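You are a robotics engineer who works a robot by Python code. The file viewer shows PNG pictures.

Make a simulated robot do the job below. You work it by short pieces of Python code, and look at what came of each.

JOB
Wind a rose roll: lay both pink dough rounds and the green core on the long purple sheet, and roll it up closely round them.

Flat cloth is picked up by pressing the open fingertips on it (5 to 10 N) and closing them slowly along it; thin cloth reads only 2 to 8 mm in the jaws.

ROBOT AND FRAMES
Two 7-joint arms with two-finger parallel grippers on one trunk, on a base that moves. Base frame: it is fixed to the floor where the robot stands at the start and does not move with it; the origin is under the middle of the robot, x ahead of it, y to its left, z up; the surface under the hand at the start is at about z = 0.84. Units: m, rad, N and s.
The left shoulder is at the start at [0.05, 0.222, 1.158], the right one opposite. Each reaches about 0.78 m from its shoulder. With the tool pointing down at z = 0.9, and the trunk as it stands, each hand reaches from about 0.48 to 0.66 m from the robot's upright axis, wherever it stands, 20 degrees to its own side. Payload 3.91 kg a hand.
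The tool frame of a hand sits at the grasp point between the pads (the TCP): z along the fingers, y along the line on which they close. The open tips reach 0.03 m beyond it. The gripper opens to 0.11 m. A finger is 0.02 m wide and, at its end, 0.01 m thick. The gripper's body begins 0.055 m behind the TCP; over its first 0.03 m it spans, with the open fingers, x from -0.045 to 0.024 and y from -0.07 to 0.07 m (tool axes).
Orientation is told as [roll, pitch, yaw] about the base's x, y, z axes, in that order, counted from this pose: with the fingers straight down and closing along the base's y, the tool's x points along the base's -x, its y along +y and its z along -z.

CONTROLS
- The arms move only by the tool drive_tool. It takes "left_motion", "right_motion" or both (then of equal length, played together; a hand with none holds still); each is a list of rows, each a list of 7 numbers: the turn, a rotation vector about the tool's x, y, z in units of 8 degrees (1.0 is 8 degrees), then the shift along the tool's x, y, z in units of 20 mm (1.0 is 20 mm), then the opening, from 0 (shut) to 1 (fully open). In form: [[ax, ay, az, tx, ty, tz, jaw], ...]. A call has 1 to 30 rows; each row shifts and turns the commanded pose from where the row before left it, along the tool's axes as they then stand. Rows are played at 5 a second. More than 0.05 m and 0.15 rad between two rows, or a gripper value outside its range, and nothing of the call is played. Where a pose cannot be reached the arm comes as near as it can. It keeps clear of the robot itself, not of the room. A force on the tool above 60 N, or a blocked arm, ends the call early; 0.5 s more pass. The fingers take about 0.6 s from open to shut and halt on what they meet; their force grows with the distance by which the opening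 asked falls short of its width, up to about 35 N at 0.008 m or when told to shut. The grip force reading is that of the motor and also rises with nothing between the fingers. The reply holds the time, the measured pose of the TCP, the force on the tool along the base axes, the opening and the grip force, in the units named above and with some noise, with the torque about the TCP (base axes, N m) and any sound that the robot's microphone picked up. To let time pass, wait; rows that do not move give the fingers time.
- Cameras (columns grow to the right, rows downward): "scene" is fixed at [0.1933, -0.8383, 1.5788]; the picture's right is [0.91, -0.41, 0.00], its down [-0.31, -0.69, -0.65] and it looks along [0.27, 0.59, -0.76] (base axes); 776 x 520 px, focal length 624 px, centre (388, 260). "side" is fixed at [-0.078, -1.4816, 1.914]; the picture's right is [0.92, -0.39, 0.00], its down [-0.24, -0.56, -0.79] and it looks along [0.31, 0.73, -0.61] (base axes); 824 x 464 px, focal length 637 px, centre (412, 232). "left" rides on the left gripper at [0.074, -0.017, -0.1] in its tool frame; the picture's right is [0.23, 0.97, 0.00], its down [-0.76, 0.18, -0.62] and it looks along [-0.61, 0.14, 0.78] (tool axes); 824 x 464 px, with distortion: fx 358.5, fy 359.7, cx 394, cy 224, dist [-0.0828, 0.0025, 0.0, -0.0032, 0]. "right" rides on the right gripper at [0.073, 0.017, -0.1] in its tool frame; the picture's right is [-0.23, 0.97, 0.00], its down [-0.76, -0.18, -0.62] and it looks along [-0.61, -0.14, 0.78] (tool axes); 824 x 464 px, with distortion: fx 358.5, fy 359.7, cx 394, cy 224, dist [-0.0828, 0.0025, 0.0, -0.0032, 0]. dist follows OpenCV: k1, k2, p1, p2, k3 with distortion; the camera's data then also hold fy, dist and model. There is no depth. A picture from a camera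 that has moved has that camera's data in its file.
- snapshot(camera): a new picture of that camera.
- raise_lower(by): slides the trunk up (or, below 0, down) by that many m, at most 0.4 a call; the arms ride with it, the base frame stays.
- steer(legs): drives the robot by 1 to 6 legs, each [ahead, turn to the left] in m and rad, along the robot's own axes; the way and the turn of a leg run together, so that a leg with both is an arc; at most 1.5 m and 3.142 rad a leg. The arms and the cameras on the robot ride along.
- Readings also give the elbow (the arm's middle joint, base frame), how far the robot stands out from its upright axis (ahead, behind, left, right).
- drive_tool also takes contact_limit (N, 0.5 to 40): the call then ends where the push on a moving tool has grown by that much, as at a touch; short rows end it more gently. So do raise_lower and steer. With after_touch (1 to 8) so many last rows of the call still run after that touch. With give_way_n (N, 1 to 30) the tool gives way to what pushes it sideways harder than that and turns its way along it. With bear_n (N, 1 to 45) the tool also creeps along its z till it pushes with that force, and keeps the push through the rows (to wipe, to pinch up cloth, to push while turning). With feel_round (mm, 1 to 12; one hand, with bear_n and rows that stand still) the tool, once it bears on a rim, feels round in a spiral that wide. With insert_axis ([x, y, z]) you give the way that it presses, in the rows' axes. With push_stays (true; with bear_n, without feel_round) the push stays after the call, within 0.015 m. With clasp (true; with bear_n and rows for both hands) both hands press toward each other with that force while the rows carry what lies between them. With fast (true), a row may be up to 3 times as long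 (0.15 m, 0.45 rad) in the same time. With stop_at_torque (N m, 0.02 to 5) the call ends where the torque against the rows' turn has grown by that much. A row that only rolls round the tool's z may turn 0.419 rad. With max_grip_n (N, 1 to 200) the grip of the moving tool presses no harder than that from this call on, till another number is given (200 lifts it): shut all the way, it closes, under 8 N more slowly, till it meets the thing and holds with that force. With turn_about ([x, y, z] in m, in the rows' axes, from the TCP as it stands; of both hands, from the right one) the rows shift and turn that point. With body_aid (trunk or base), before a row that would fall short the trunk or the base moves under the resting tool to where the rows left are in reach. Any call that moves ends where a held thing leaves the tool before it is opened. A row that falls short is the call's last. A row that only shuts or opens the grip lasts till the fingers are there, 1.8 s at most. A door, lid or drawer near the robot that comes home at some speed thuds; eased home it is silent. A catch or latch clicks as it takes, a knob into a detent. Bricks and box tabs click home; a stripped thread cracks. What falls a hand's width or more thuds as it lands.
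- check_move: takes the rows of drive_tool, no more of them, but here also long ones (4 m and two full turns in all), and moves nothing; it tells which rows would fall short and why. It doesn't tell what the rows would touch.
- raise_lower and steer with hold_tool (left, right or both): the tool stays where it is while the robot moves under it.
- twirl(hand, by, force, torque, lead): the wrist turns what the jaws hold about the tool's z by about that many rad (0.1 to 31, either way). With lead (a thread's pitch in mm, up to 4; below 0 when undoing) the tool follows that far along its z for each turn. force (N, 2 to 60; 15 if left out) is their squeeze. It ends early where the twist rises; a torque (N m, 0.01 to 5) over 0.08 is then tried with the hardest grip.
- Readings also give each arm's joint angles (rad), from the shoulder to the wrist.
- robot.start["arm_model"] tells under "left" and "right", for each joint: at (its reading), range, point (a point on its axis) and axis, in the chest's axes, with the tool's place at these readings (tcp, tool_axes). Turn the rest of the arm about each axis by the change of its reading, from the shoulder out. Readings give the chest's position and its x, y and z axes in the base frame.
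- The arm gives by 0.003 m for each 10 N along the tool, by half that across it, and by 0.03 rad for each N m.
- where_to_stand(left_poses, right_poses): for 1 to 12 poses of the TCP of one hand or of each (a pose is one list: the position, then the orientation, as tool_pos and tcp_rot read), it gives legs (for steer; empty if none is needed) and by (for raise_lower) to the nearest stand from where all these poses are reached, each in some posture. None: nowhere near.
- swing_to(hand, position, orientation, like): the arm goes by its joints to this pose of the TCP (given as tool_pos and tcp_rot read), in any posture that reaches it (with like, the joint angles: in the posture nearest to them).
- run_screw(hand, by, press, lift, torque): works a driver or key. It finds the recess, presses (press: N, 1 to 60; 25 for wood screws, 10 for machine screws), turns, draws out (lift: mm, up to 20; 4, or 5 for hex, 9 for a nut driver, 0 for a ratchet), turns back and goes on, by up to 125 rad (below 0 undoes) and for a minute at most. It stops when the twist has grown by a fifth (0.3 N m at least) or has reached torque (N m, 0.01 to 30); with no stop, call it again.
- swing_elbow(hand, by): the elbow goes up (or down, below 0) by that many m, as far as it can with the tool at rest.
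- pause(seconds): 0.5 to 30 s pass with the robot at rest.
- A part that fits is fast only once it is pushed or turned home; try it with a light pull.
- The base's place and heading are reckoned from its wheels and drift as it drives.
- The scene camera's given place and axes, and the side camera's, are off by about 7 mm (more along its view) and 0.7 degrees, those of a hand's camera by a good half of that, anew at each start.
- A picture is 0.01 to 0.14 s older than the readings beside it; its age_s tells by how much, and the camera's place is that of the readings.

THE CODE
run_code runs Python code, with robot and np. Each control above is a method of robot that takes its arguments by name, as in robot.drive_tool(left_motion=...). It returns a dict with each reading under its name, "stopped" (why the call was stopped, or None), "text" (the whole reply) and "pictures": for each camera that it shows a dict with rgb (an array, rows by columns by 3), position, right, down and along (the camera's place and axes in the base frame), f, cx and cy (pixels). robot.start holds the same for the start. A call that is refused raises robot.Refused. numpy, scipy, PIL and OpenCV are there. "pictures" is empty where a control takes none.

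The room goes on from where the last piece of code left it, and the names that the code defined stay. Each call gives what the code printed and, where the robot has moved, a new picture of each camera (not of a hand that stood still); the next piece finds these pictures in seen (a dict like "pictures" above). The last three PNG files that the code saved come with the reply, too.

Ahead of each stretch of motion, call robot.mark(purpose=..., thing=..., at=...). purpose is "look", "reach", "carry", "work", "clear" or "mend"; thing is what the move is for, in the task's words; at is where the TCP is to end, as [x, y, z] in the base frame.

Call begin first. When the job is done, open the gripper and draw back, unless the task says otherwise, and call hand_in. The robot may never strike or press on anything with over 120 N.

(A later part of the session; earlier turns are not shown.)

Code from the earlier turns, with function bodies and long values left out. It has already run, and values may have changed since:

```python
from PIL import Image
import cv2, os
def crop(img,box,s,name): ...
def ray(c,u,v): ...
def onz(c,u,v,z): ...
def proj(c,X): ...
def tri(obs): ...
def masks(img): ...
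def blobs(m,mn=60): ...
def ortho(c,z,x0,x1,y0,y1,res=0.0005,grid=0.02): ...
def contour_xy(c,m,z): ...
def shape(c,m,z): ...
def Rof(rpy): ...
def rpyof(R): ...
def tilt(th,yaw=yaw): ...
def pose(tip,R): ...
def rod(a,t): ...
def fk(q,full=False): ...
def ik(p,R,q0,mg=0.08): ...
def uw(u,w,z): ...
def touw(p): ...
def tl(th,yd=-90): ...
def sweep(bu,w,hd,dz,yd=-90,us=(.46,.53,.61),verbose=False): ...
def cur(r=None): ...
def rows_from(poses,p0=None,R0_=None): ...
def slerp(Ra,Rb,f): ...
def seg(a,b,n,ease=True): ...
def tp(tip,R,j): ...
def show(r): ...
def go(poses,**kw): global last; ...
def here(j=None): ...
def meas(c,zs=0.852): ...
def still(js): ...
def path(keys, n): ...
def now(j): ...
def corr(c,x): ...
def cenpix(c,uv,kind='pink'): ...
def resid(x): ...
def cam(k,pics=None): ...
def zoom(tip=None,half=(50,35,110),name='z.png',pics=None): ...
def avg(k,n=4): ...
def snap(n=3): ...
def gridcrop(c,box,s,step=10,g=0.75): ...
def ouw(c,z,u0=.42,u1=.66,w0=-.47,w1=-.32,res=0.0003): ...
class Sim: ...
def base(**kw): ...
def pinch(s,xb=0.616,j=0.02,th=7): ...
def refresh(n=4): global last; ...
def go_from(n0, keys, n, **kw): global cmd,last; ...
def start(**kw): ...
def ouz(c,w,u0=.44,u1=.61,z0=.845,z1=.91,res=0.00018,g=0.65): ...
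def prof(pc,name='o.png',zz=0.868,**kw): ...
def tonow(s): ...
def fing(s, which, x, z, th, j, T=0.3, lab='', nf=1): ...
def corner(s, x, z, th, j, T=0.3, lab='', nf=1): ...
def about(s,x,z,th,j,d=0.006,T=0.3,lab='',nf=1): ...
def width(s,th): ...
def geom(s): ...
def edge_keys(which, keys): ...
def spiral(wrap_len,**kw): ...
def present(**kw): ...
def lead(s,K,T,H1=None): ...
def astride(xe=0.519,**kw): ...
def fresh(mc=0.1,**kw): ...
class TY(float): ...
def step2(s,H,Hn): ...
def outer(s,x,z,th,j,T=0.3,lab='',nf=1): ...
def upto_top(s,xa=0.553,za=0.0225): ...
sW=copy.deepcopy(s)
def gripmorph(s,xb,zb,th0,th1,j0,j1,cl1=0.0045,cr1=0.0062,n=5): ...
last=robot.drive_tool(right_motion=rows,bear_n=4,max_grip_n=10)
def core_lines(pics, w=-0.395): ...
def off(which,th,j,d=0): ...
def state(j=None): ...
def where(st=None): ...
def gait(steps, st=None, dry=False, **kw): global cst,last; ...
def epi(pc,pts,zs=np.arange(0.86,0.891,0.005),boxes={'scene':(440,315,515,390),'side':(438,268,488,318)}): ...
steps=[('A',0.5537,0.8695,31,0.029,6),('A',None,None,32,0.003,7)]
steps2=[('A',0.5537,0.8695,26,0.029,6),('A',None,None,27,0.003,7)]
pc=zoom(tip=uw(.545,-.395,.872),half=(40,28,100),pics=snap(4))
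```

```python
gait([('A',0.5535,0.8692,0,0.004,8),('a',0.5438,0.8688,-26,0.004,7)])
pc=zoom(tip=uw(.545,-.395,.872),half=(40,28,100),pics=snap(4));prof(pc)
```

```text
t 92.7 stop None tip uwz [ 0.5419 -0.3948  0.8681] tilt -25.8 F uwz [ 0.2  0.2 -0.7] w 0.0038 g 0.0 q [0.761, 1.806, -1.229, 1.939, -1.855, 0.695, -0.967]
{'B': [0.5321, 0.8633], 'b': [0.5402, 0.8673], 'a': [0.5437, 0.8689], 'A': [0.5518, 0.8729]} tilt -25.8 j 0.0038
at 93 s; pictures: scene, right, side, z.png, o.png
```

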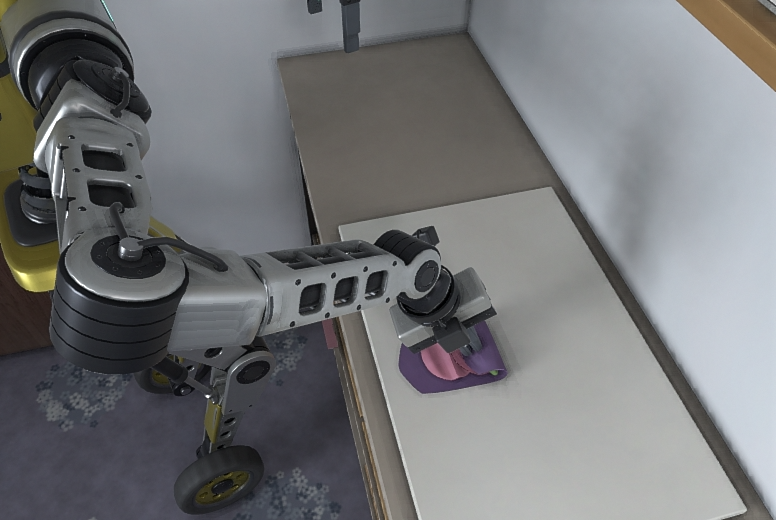

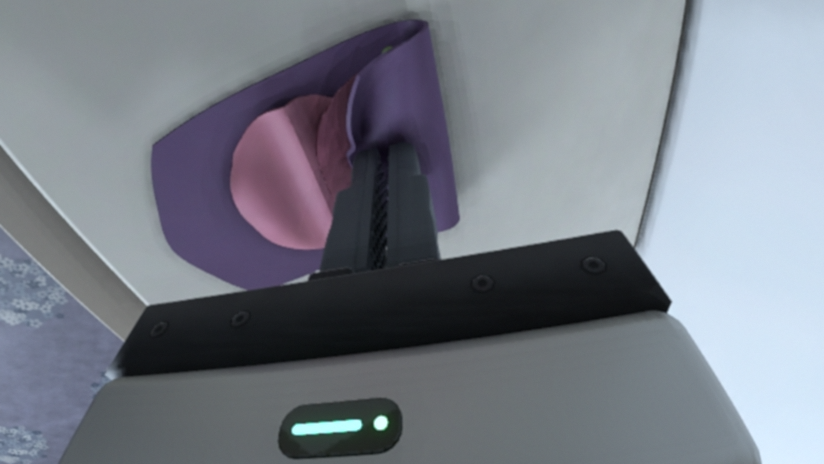

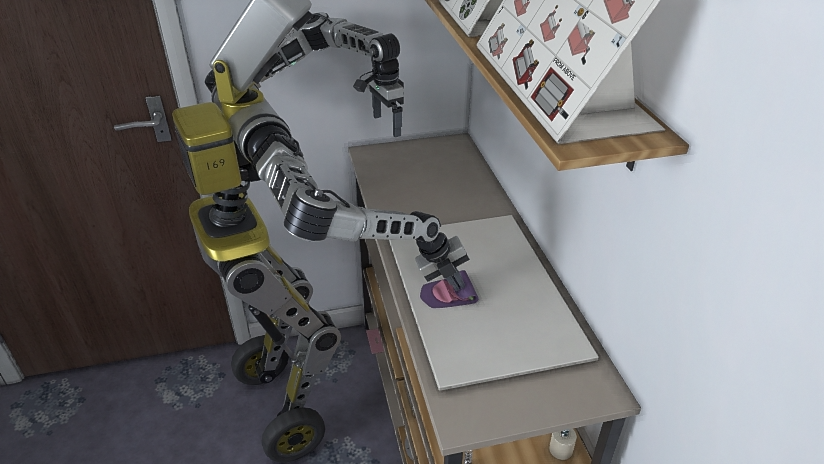

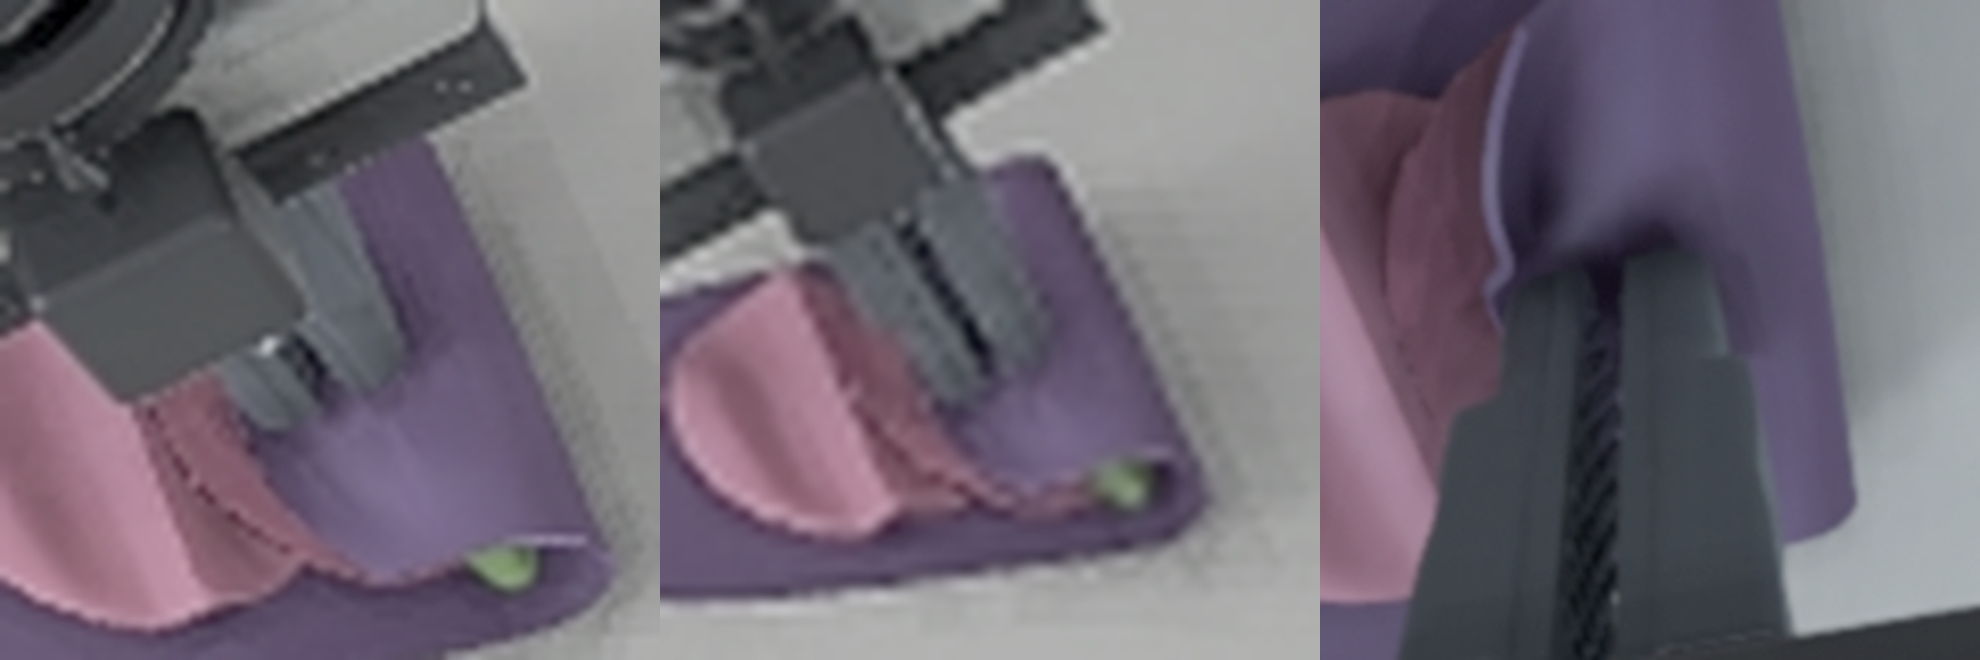

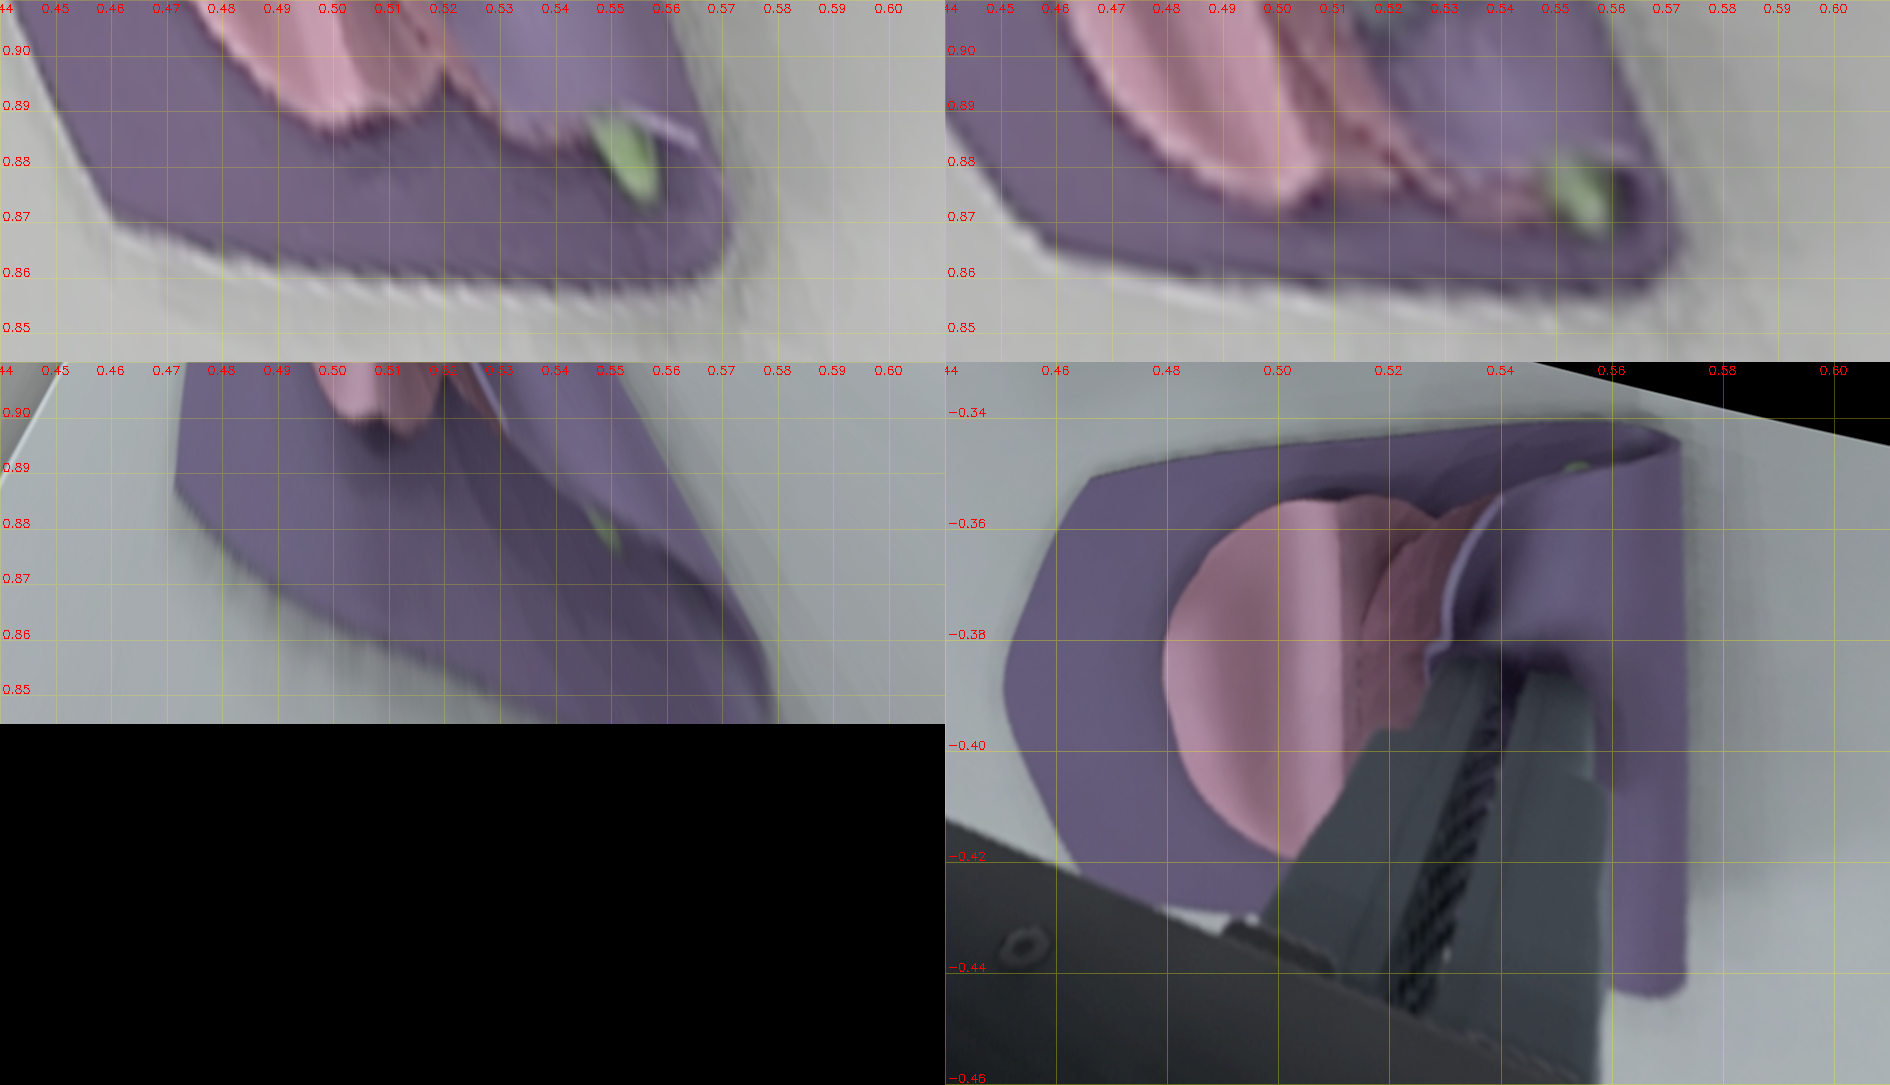

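```python
gait([('B',0.5325,0.8570,-30,0.004,6)],contact_limit=3.5)
pc=zoom(tip=uw(.545,-.395,.872),half=(40,28,100),pics=snap(3))
```

```text
t 94.3 stop stopped in row 6 (right hand): the force on the tool changed by as much as was asked; the commanded pose now lies on the row's line, as far along as the tool got tip uwz [ 0.5417 -0.3952  0.8673] tilt -28.9 F uwz [-0.8 -0.   2.2] w 0.0037 g 0.1 q [0.756, 1.827, -1.267, 1.969, -1.946, 0.611, -0.887]
{'B': [0.5322, 0.8621], 'b': [0.5401, 0.8665], 'a': [0.5433, 0.8682], 'A': [0.5512, 0.8726]} tilt -28.9 j 0.0037
at 94 s; pictures: scene, right, side, z.png
```

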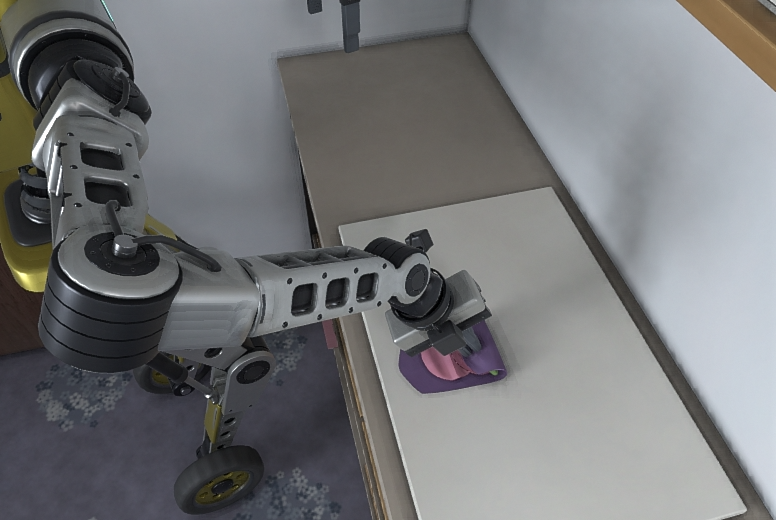

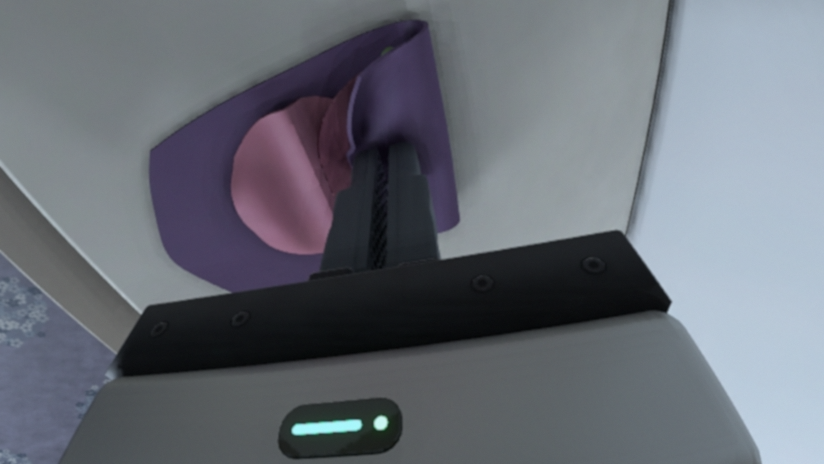

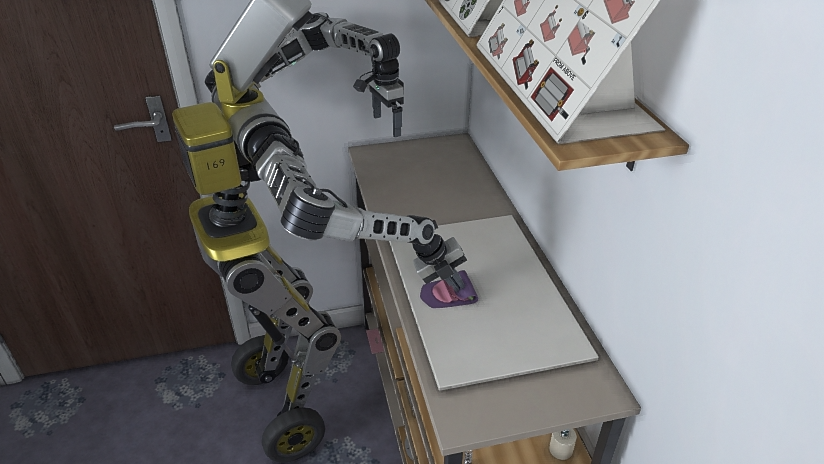

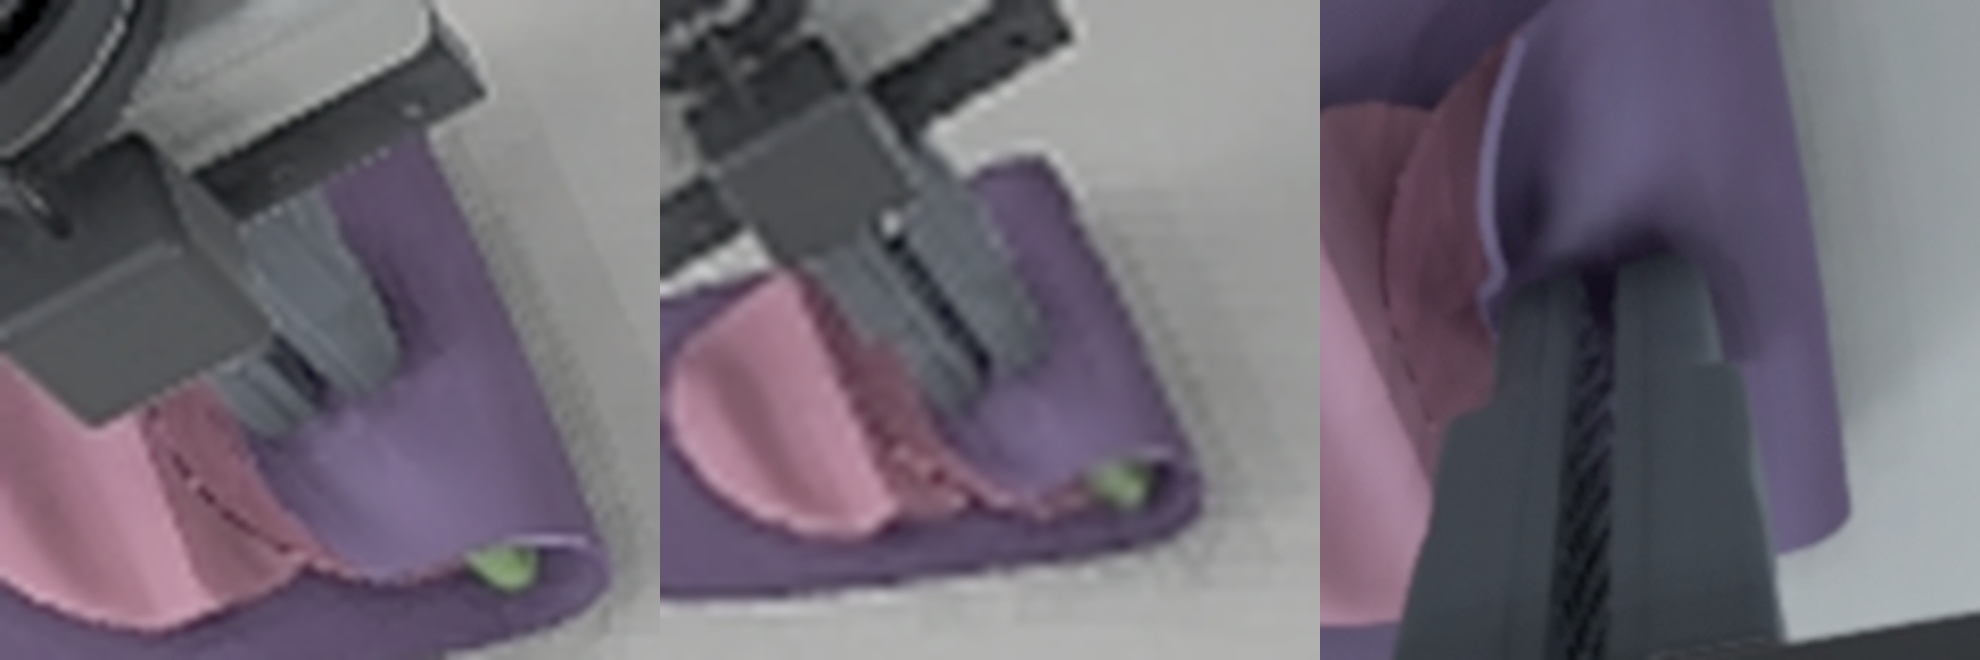

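```python
import inspect
print(where())
pc=zoom()
```

```text
{'B': [0.5322, 0.8621], 'b': [0.5401, 0.8665], 'a': [0.5433, 0.8682], 'A': [0.5512, 0.8726]} tilt -28.9 j 0.0037
None
at 94 s; pictures: z.png
```

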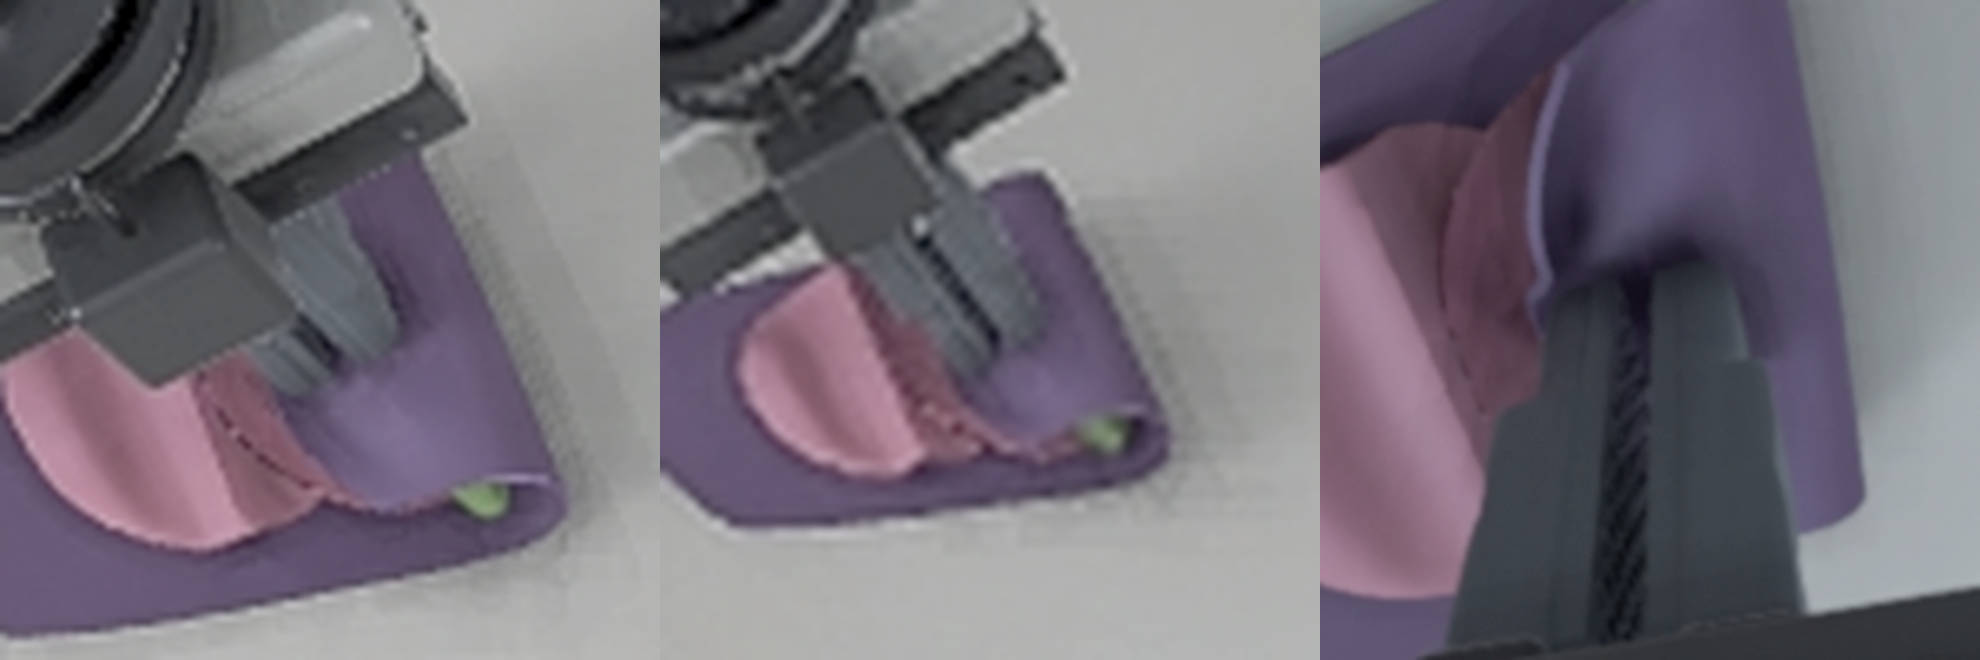

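```python
Image.fromarray(pc['scene']['rgb']).save('s.png');Image.fromarray(pc['right']['rgb']).save('r.png');prof(pc)
```

```text
at 94 s; pictures: s.png, r.png, o.png
```

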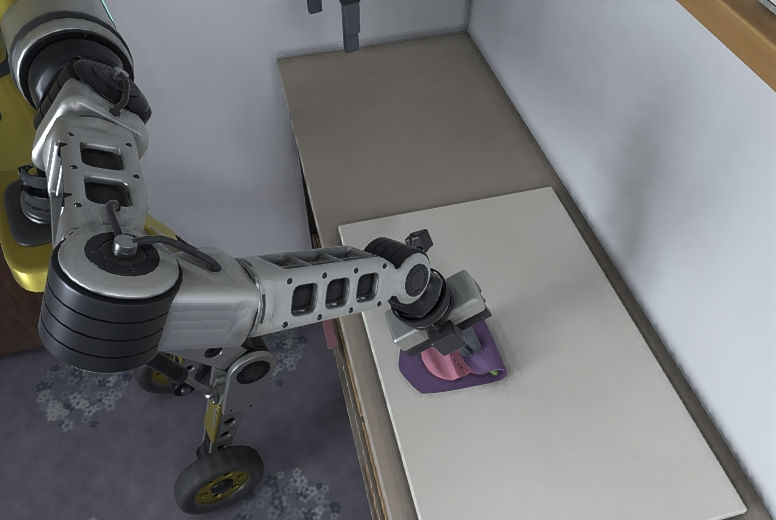

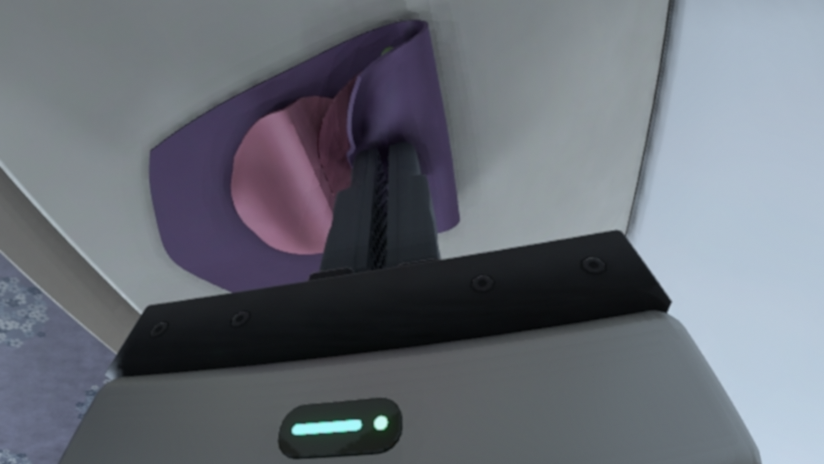

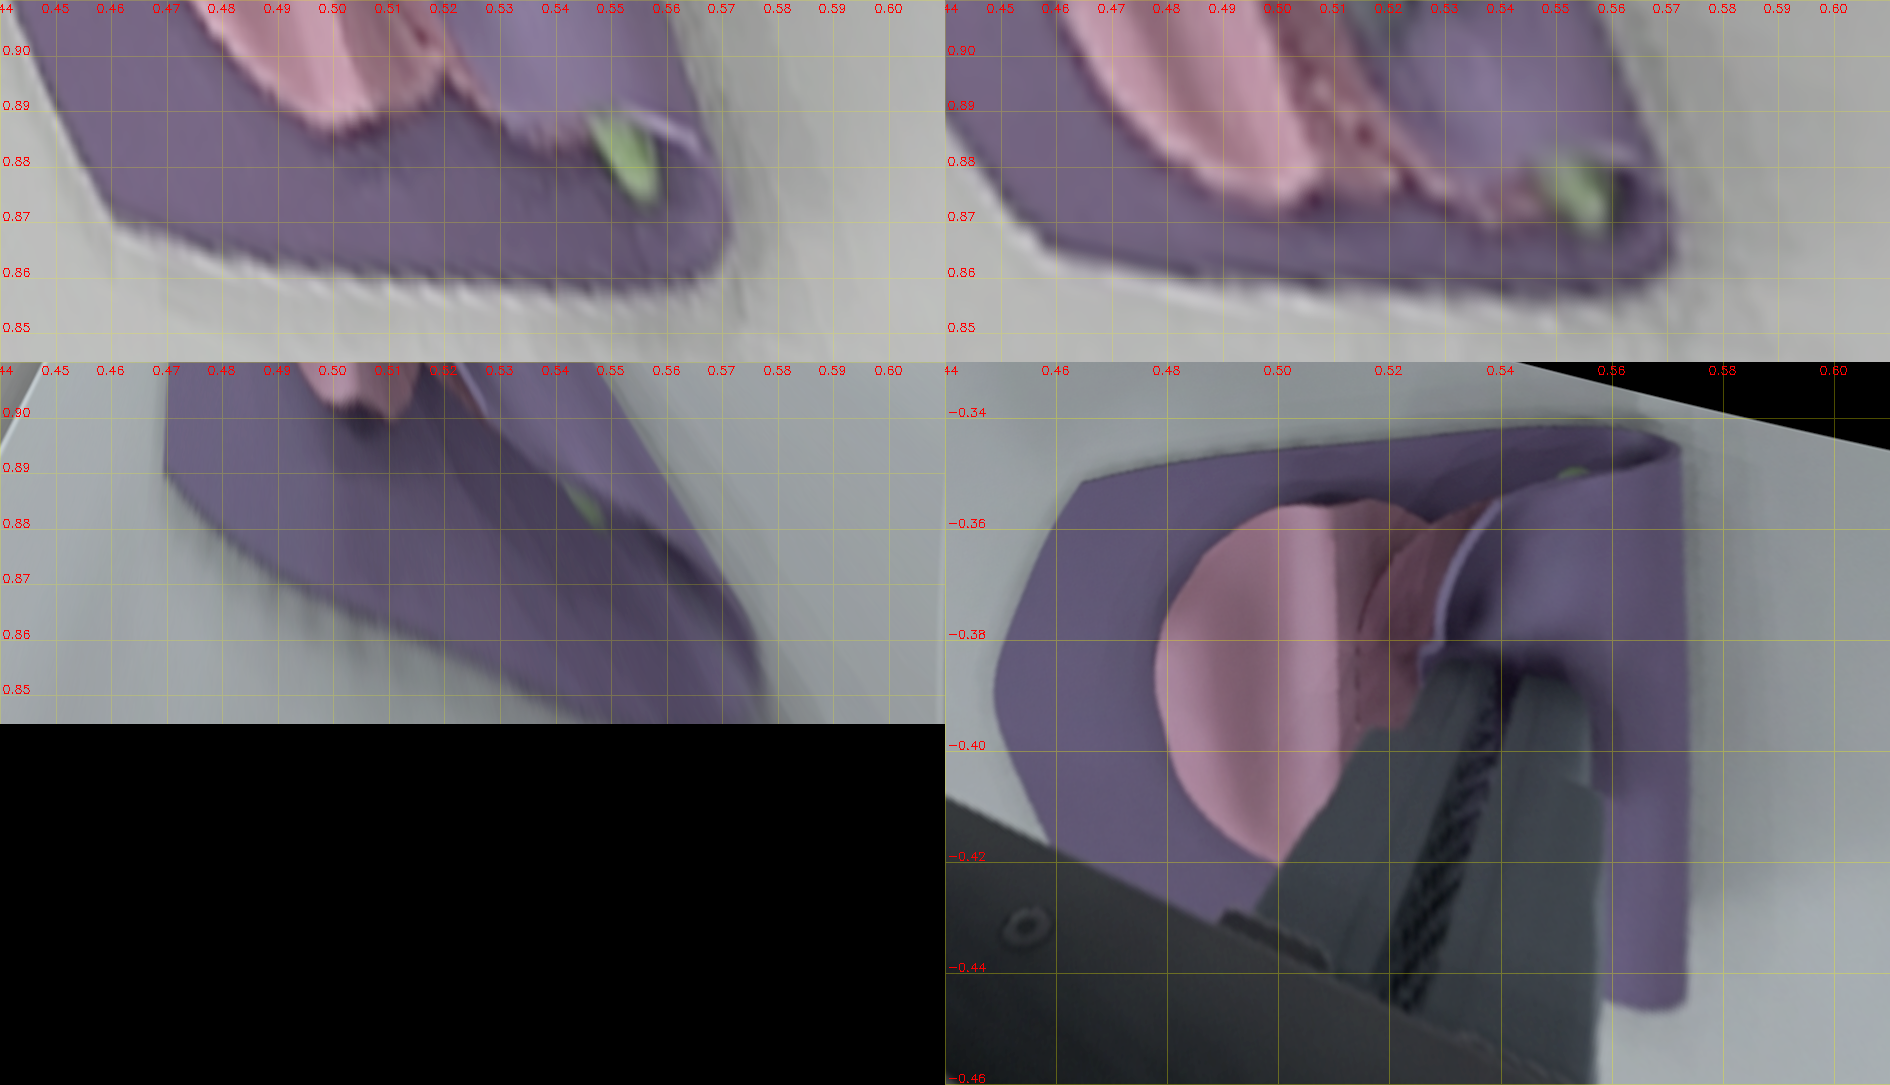

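```python
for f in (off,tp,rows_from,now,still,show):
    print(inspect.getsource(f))
print(last['text'])
print(state())
gait([('B',0.5322,0.8618,-42,0.046,8),('b',0.5415,0.8635,0,0.046,10),('b',0.5415,0.8635,6,0.046,2)],dry=True)
sW.draw('sim.png',cols=5,fr=sW.frames[-20:])
```

```text
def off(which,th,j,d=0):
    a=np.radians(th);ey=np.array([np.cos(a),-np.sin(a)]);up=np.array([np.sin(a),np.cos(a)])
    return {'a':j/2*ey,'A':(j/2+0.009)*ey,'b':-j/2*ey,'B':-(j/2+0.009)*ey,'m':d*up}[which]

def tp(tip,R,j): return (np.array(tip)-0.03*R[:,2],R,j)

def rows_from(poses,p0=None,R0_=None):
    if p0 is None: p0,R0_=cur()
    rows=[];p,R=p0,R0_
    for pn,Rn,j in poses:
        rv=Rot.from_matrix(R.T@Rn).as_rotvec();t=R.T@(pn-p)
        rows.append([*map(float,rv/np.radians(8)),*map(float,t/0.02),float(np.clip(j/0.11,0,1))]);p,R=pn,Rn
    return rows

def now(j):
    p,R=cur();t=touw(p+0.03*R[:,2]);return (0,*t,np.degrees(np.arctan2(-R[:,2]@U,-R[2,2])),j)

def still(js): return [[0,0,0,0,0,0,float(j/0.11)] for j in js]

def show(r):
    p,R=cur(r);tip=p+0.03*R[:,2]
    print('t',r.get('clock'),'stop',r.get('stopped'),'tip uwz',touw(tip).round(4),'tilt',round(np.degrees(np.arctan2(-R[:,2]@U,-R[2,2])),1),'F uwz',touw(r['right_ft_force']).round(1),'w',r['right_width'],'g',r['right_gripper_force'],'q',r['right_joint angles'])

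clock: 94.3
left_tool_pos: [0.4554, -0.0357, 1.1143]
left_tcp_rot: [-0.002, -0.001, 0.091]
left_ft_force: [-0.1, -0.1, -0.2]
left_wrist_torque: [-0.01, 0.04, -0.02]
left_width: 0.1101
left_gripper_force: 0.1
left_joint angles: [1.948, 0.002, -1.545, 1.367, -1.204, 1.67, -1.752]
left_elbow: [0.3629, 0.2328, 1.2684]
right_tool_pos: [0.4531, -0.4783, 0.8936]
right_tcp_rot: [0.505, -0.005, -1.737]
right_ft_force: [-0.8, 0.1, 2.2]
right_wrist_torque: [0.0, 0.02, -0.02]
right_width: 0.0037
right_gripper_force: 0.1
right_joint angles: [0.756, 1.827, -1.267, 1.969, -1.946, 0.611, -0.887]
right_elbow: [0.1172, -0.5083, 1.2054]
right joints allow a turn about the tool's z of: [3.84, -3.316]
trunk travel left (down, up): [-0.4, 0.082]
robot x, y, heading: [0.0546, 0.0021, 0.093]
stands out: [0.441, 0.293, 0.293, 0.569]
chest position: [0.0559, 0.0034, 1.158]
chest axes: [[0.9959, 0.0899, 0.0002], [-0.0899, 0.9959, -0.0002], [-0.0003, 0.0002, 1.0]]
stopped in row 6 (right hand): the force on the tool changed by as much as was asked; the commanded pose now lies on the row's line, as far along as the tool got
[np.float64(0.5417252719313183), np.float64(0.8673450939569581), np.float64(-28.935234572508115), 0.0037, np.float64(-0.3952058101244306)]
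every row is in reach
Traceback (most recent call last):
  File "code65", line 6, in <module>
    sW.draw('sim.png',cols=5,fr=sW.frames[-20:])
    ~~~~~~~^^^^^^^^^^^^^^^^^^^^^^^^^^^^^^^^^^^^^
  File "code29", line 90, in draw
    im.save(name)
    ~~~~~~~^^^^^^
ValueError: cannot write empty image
at 94 s; pictures: scene, side
```

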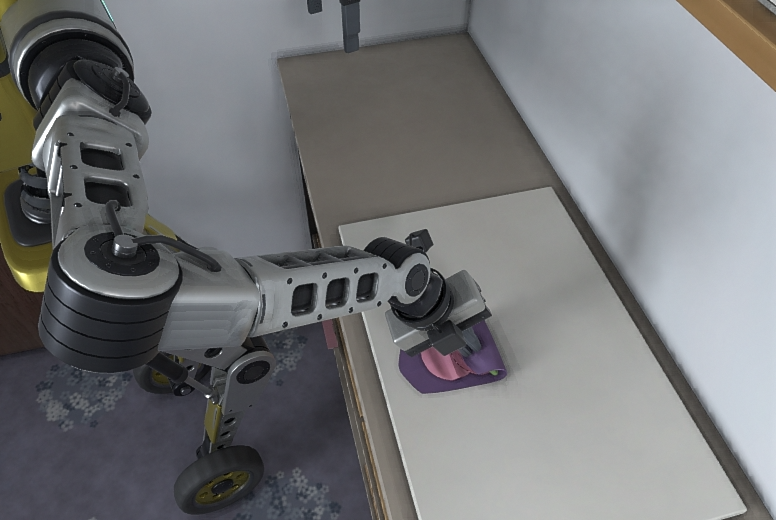

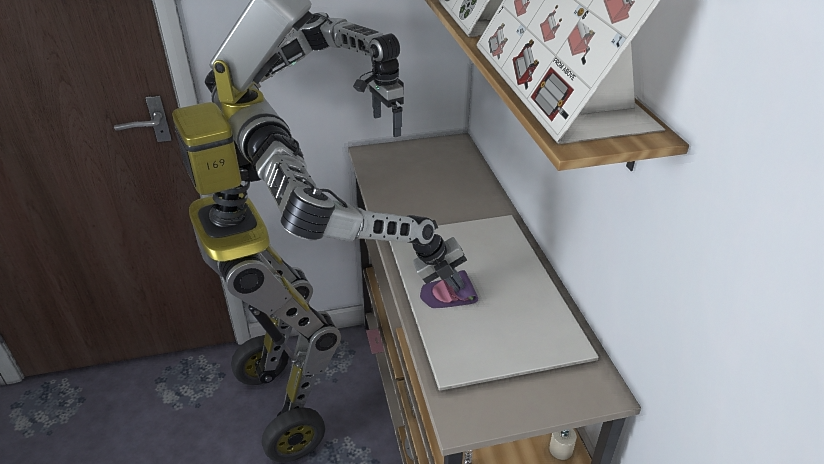

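```python
im=Image.fromarray(pc['side']['rgb']).crop((430,0,680,150)).resize((1500,900),Image.LANCZOS);im.save('card.png')
print([k for k in robot.start.keys()])
```

```text
['stopped', 'text', 'clock', 'left_tool_pos', 'left_tcp_rot', 'left_ft_force', 'left_wrist_torque', 'left_width', 'left_gripper_force', 'left_joint angles', 'left_elbow', 'right_tool_pos', 'right_tcp_rot', 'right_ft_force', 'right_wrist_torque', 'right_width', 'right_gripper_force', 'right_joint angles', 'right_elbow', 'trunk travel left (down, up)', 'robot x, y, heading', 'stands out', 'chest position', 'chest axes', 'pictures', 'arm_model']
at 94 s; pictures: card.png
```

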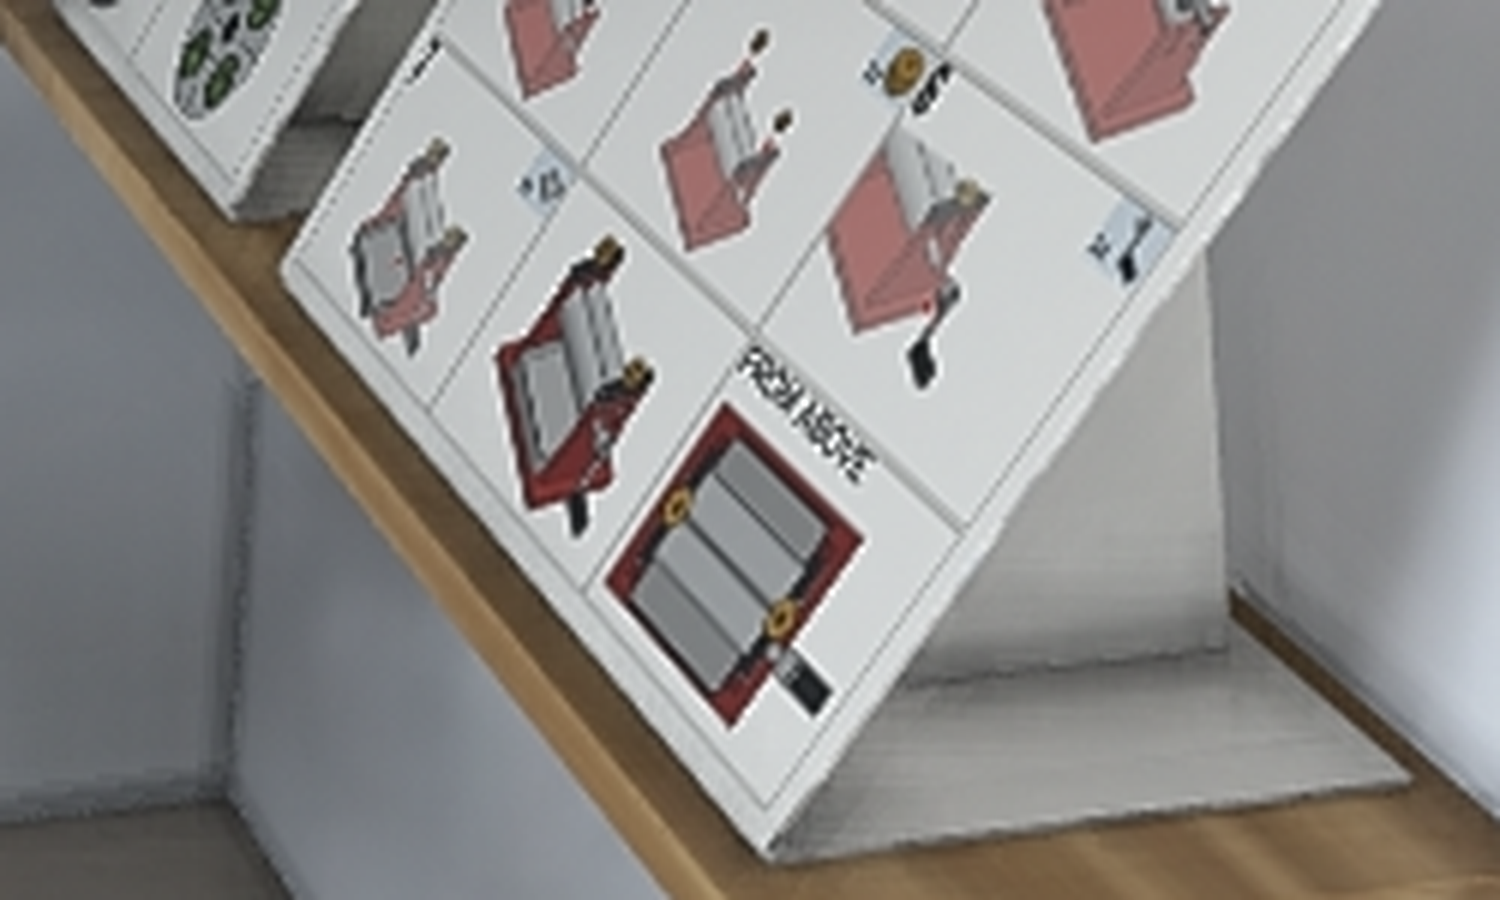

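```python
robot.mark(purpose='work',thing='purple sheet',at=[float(x) for x in uw(0.567,-0.395,0.891)])
gait([('B',0.5322,0.8617,-42,0.0165,4),('B',None,None,-38,0.033,5),('B',None,None,-26,0.046,4),('B',0.5318,0.8628,0,0.046,7),('b',None,0.8628,4,0.046,2)])
pc=zoom();prof(pc)
```

```text
t 99.0 stop None tip uwz [ 0.5645 -0.3949  0.862 ] tilt 3.8 F uwz [ 0.  -1.2  1.9] w 0.0455 g 0.3 q [0.873, 1.365, -0.981, 1.408, -1.672, 1.517, -1.306]
{'B': [0.5328, 0.8641], 'b': [0.5418, 0.8635], 'a': [0.5872, 0.8605], 'A': [0.5962, 0.8599]} tilt 3.8 j 0.0455
at 99 s; pictures: scene, right, side, z.png, o.png
```

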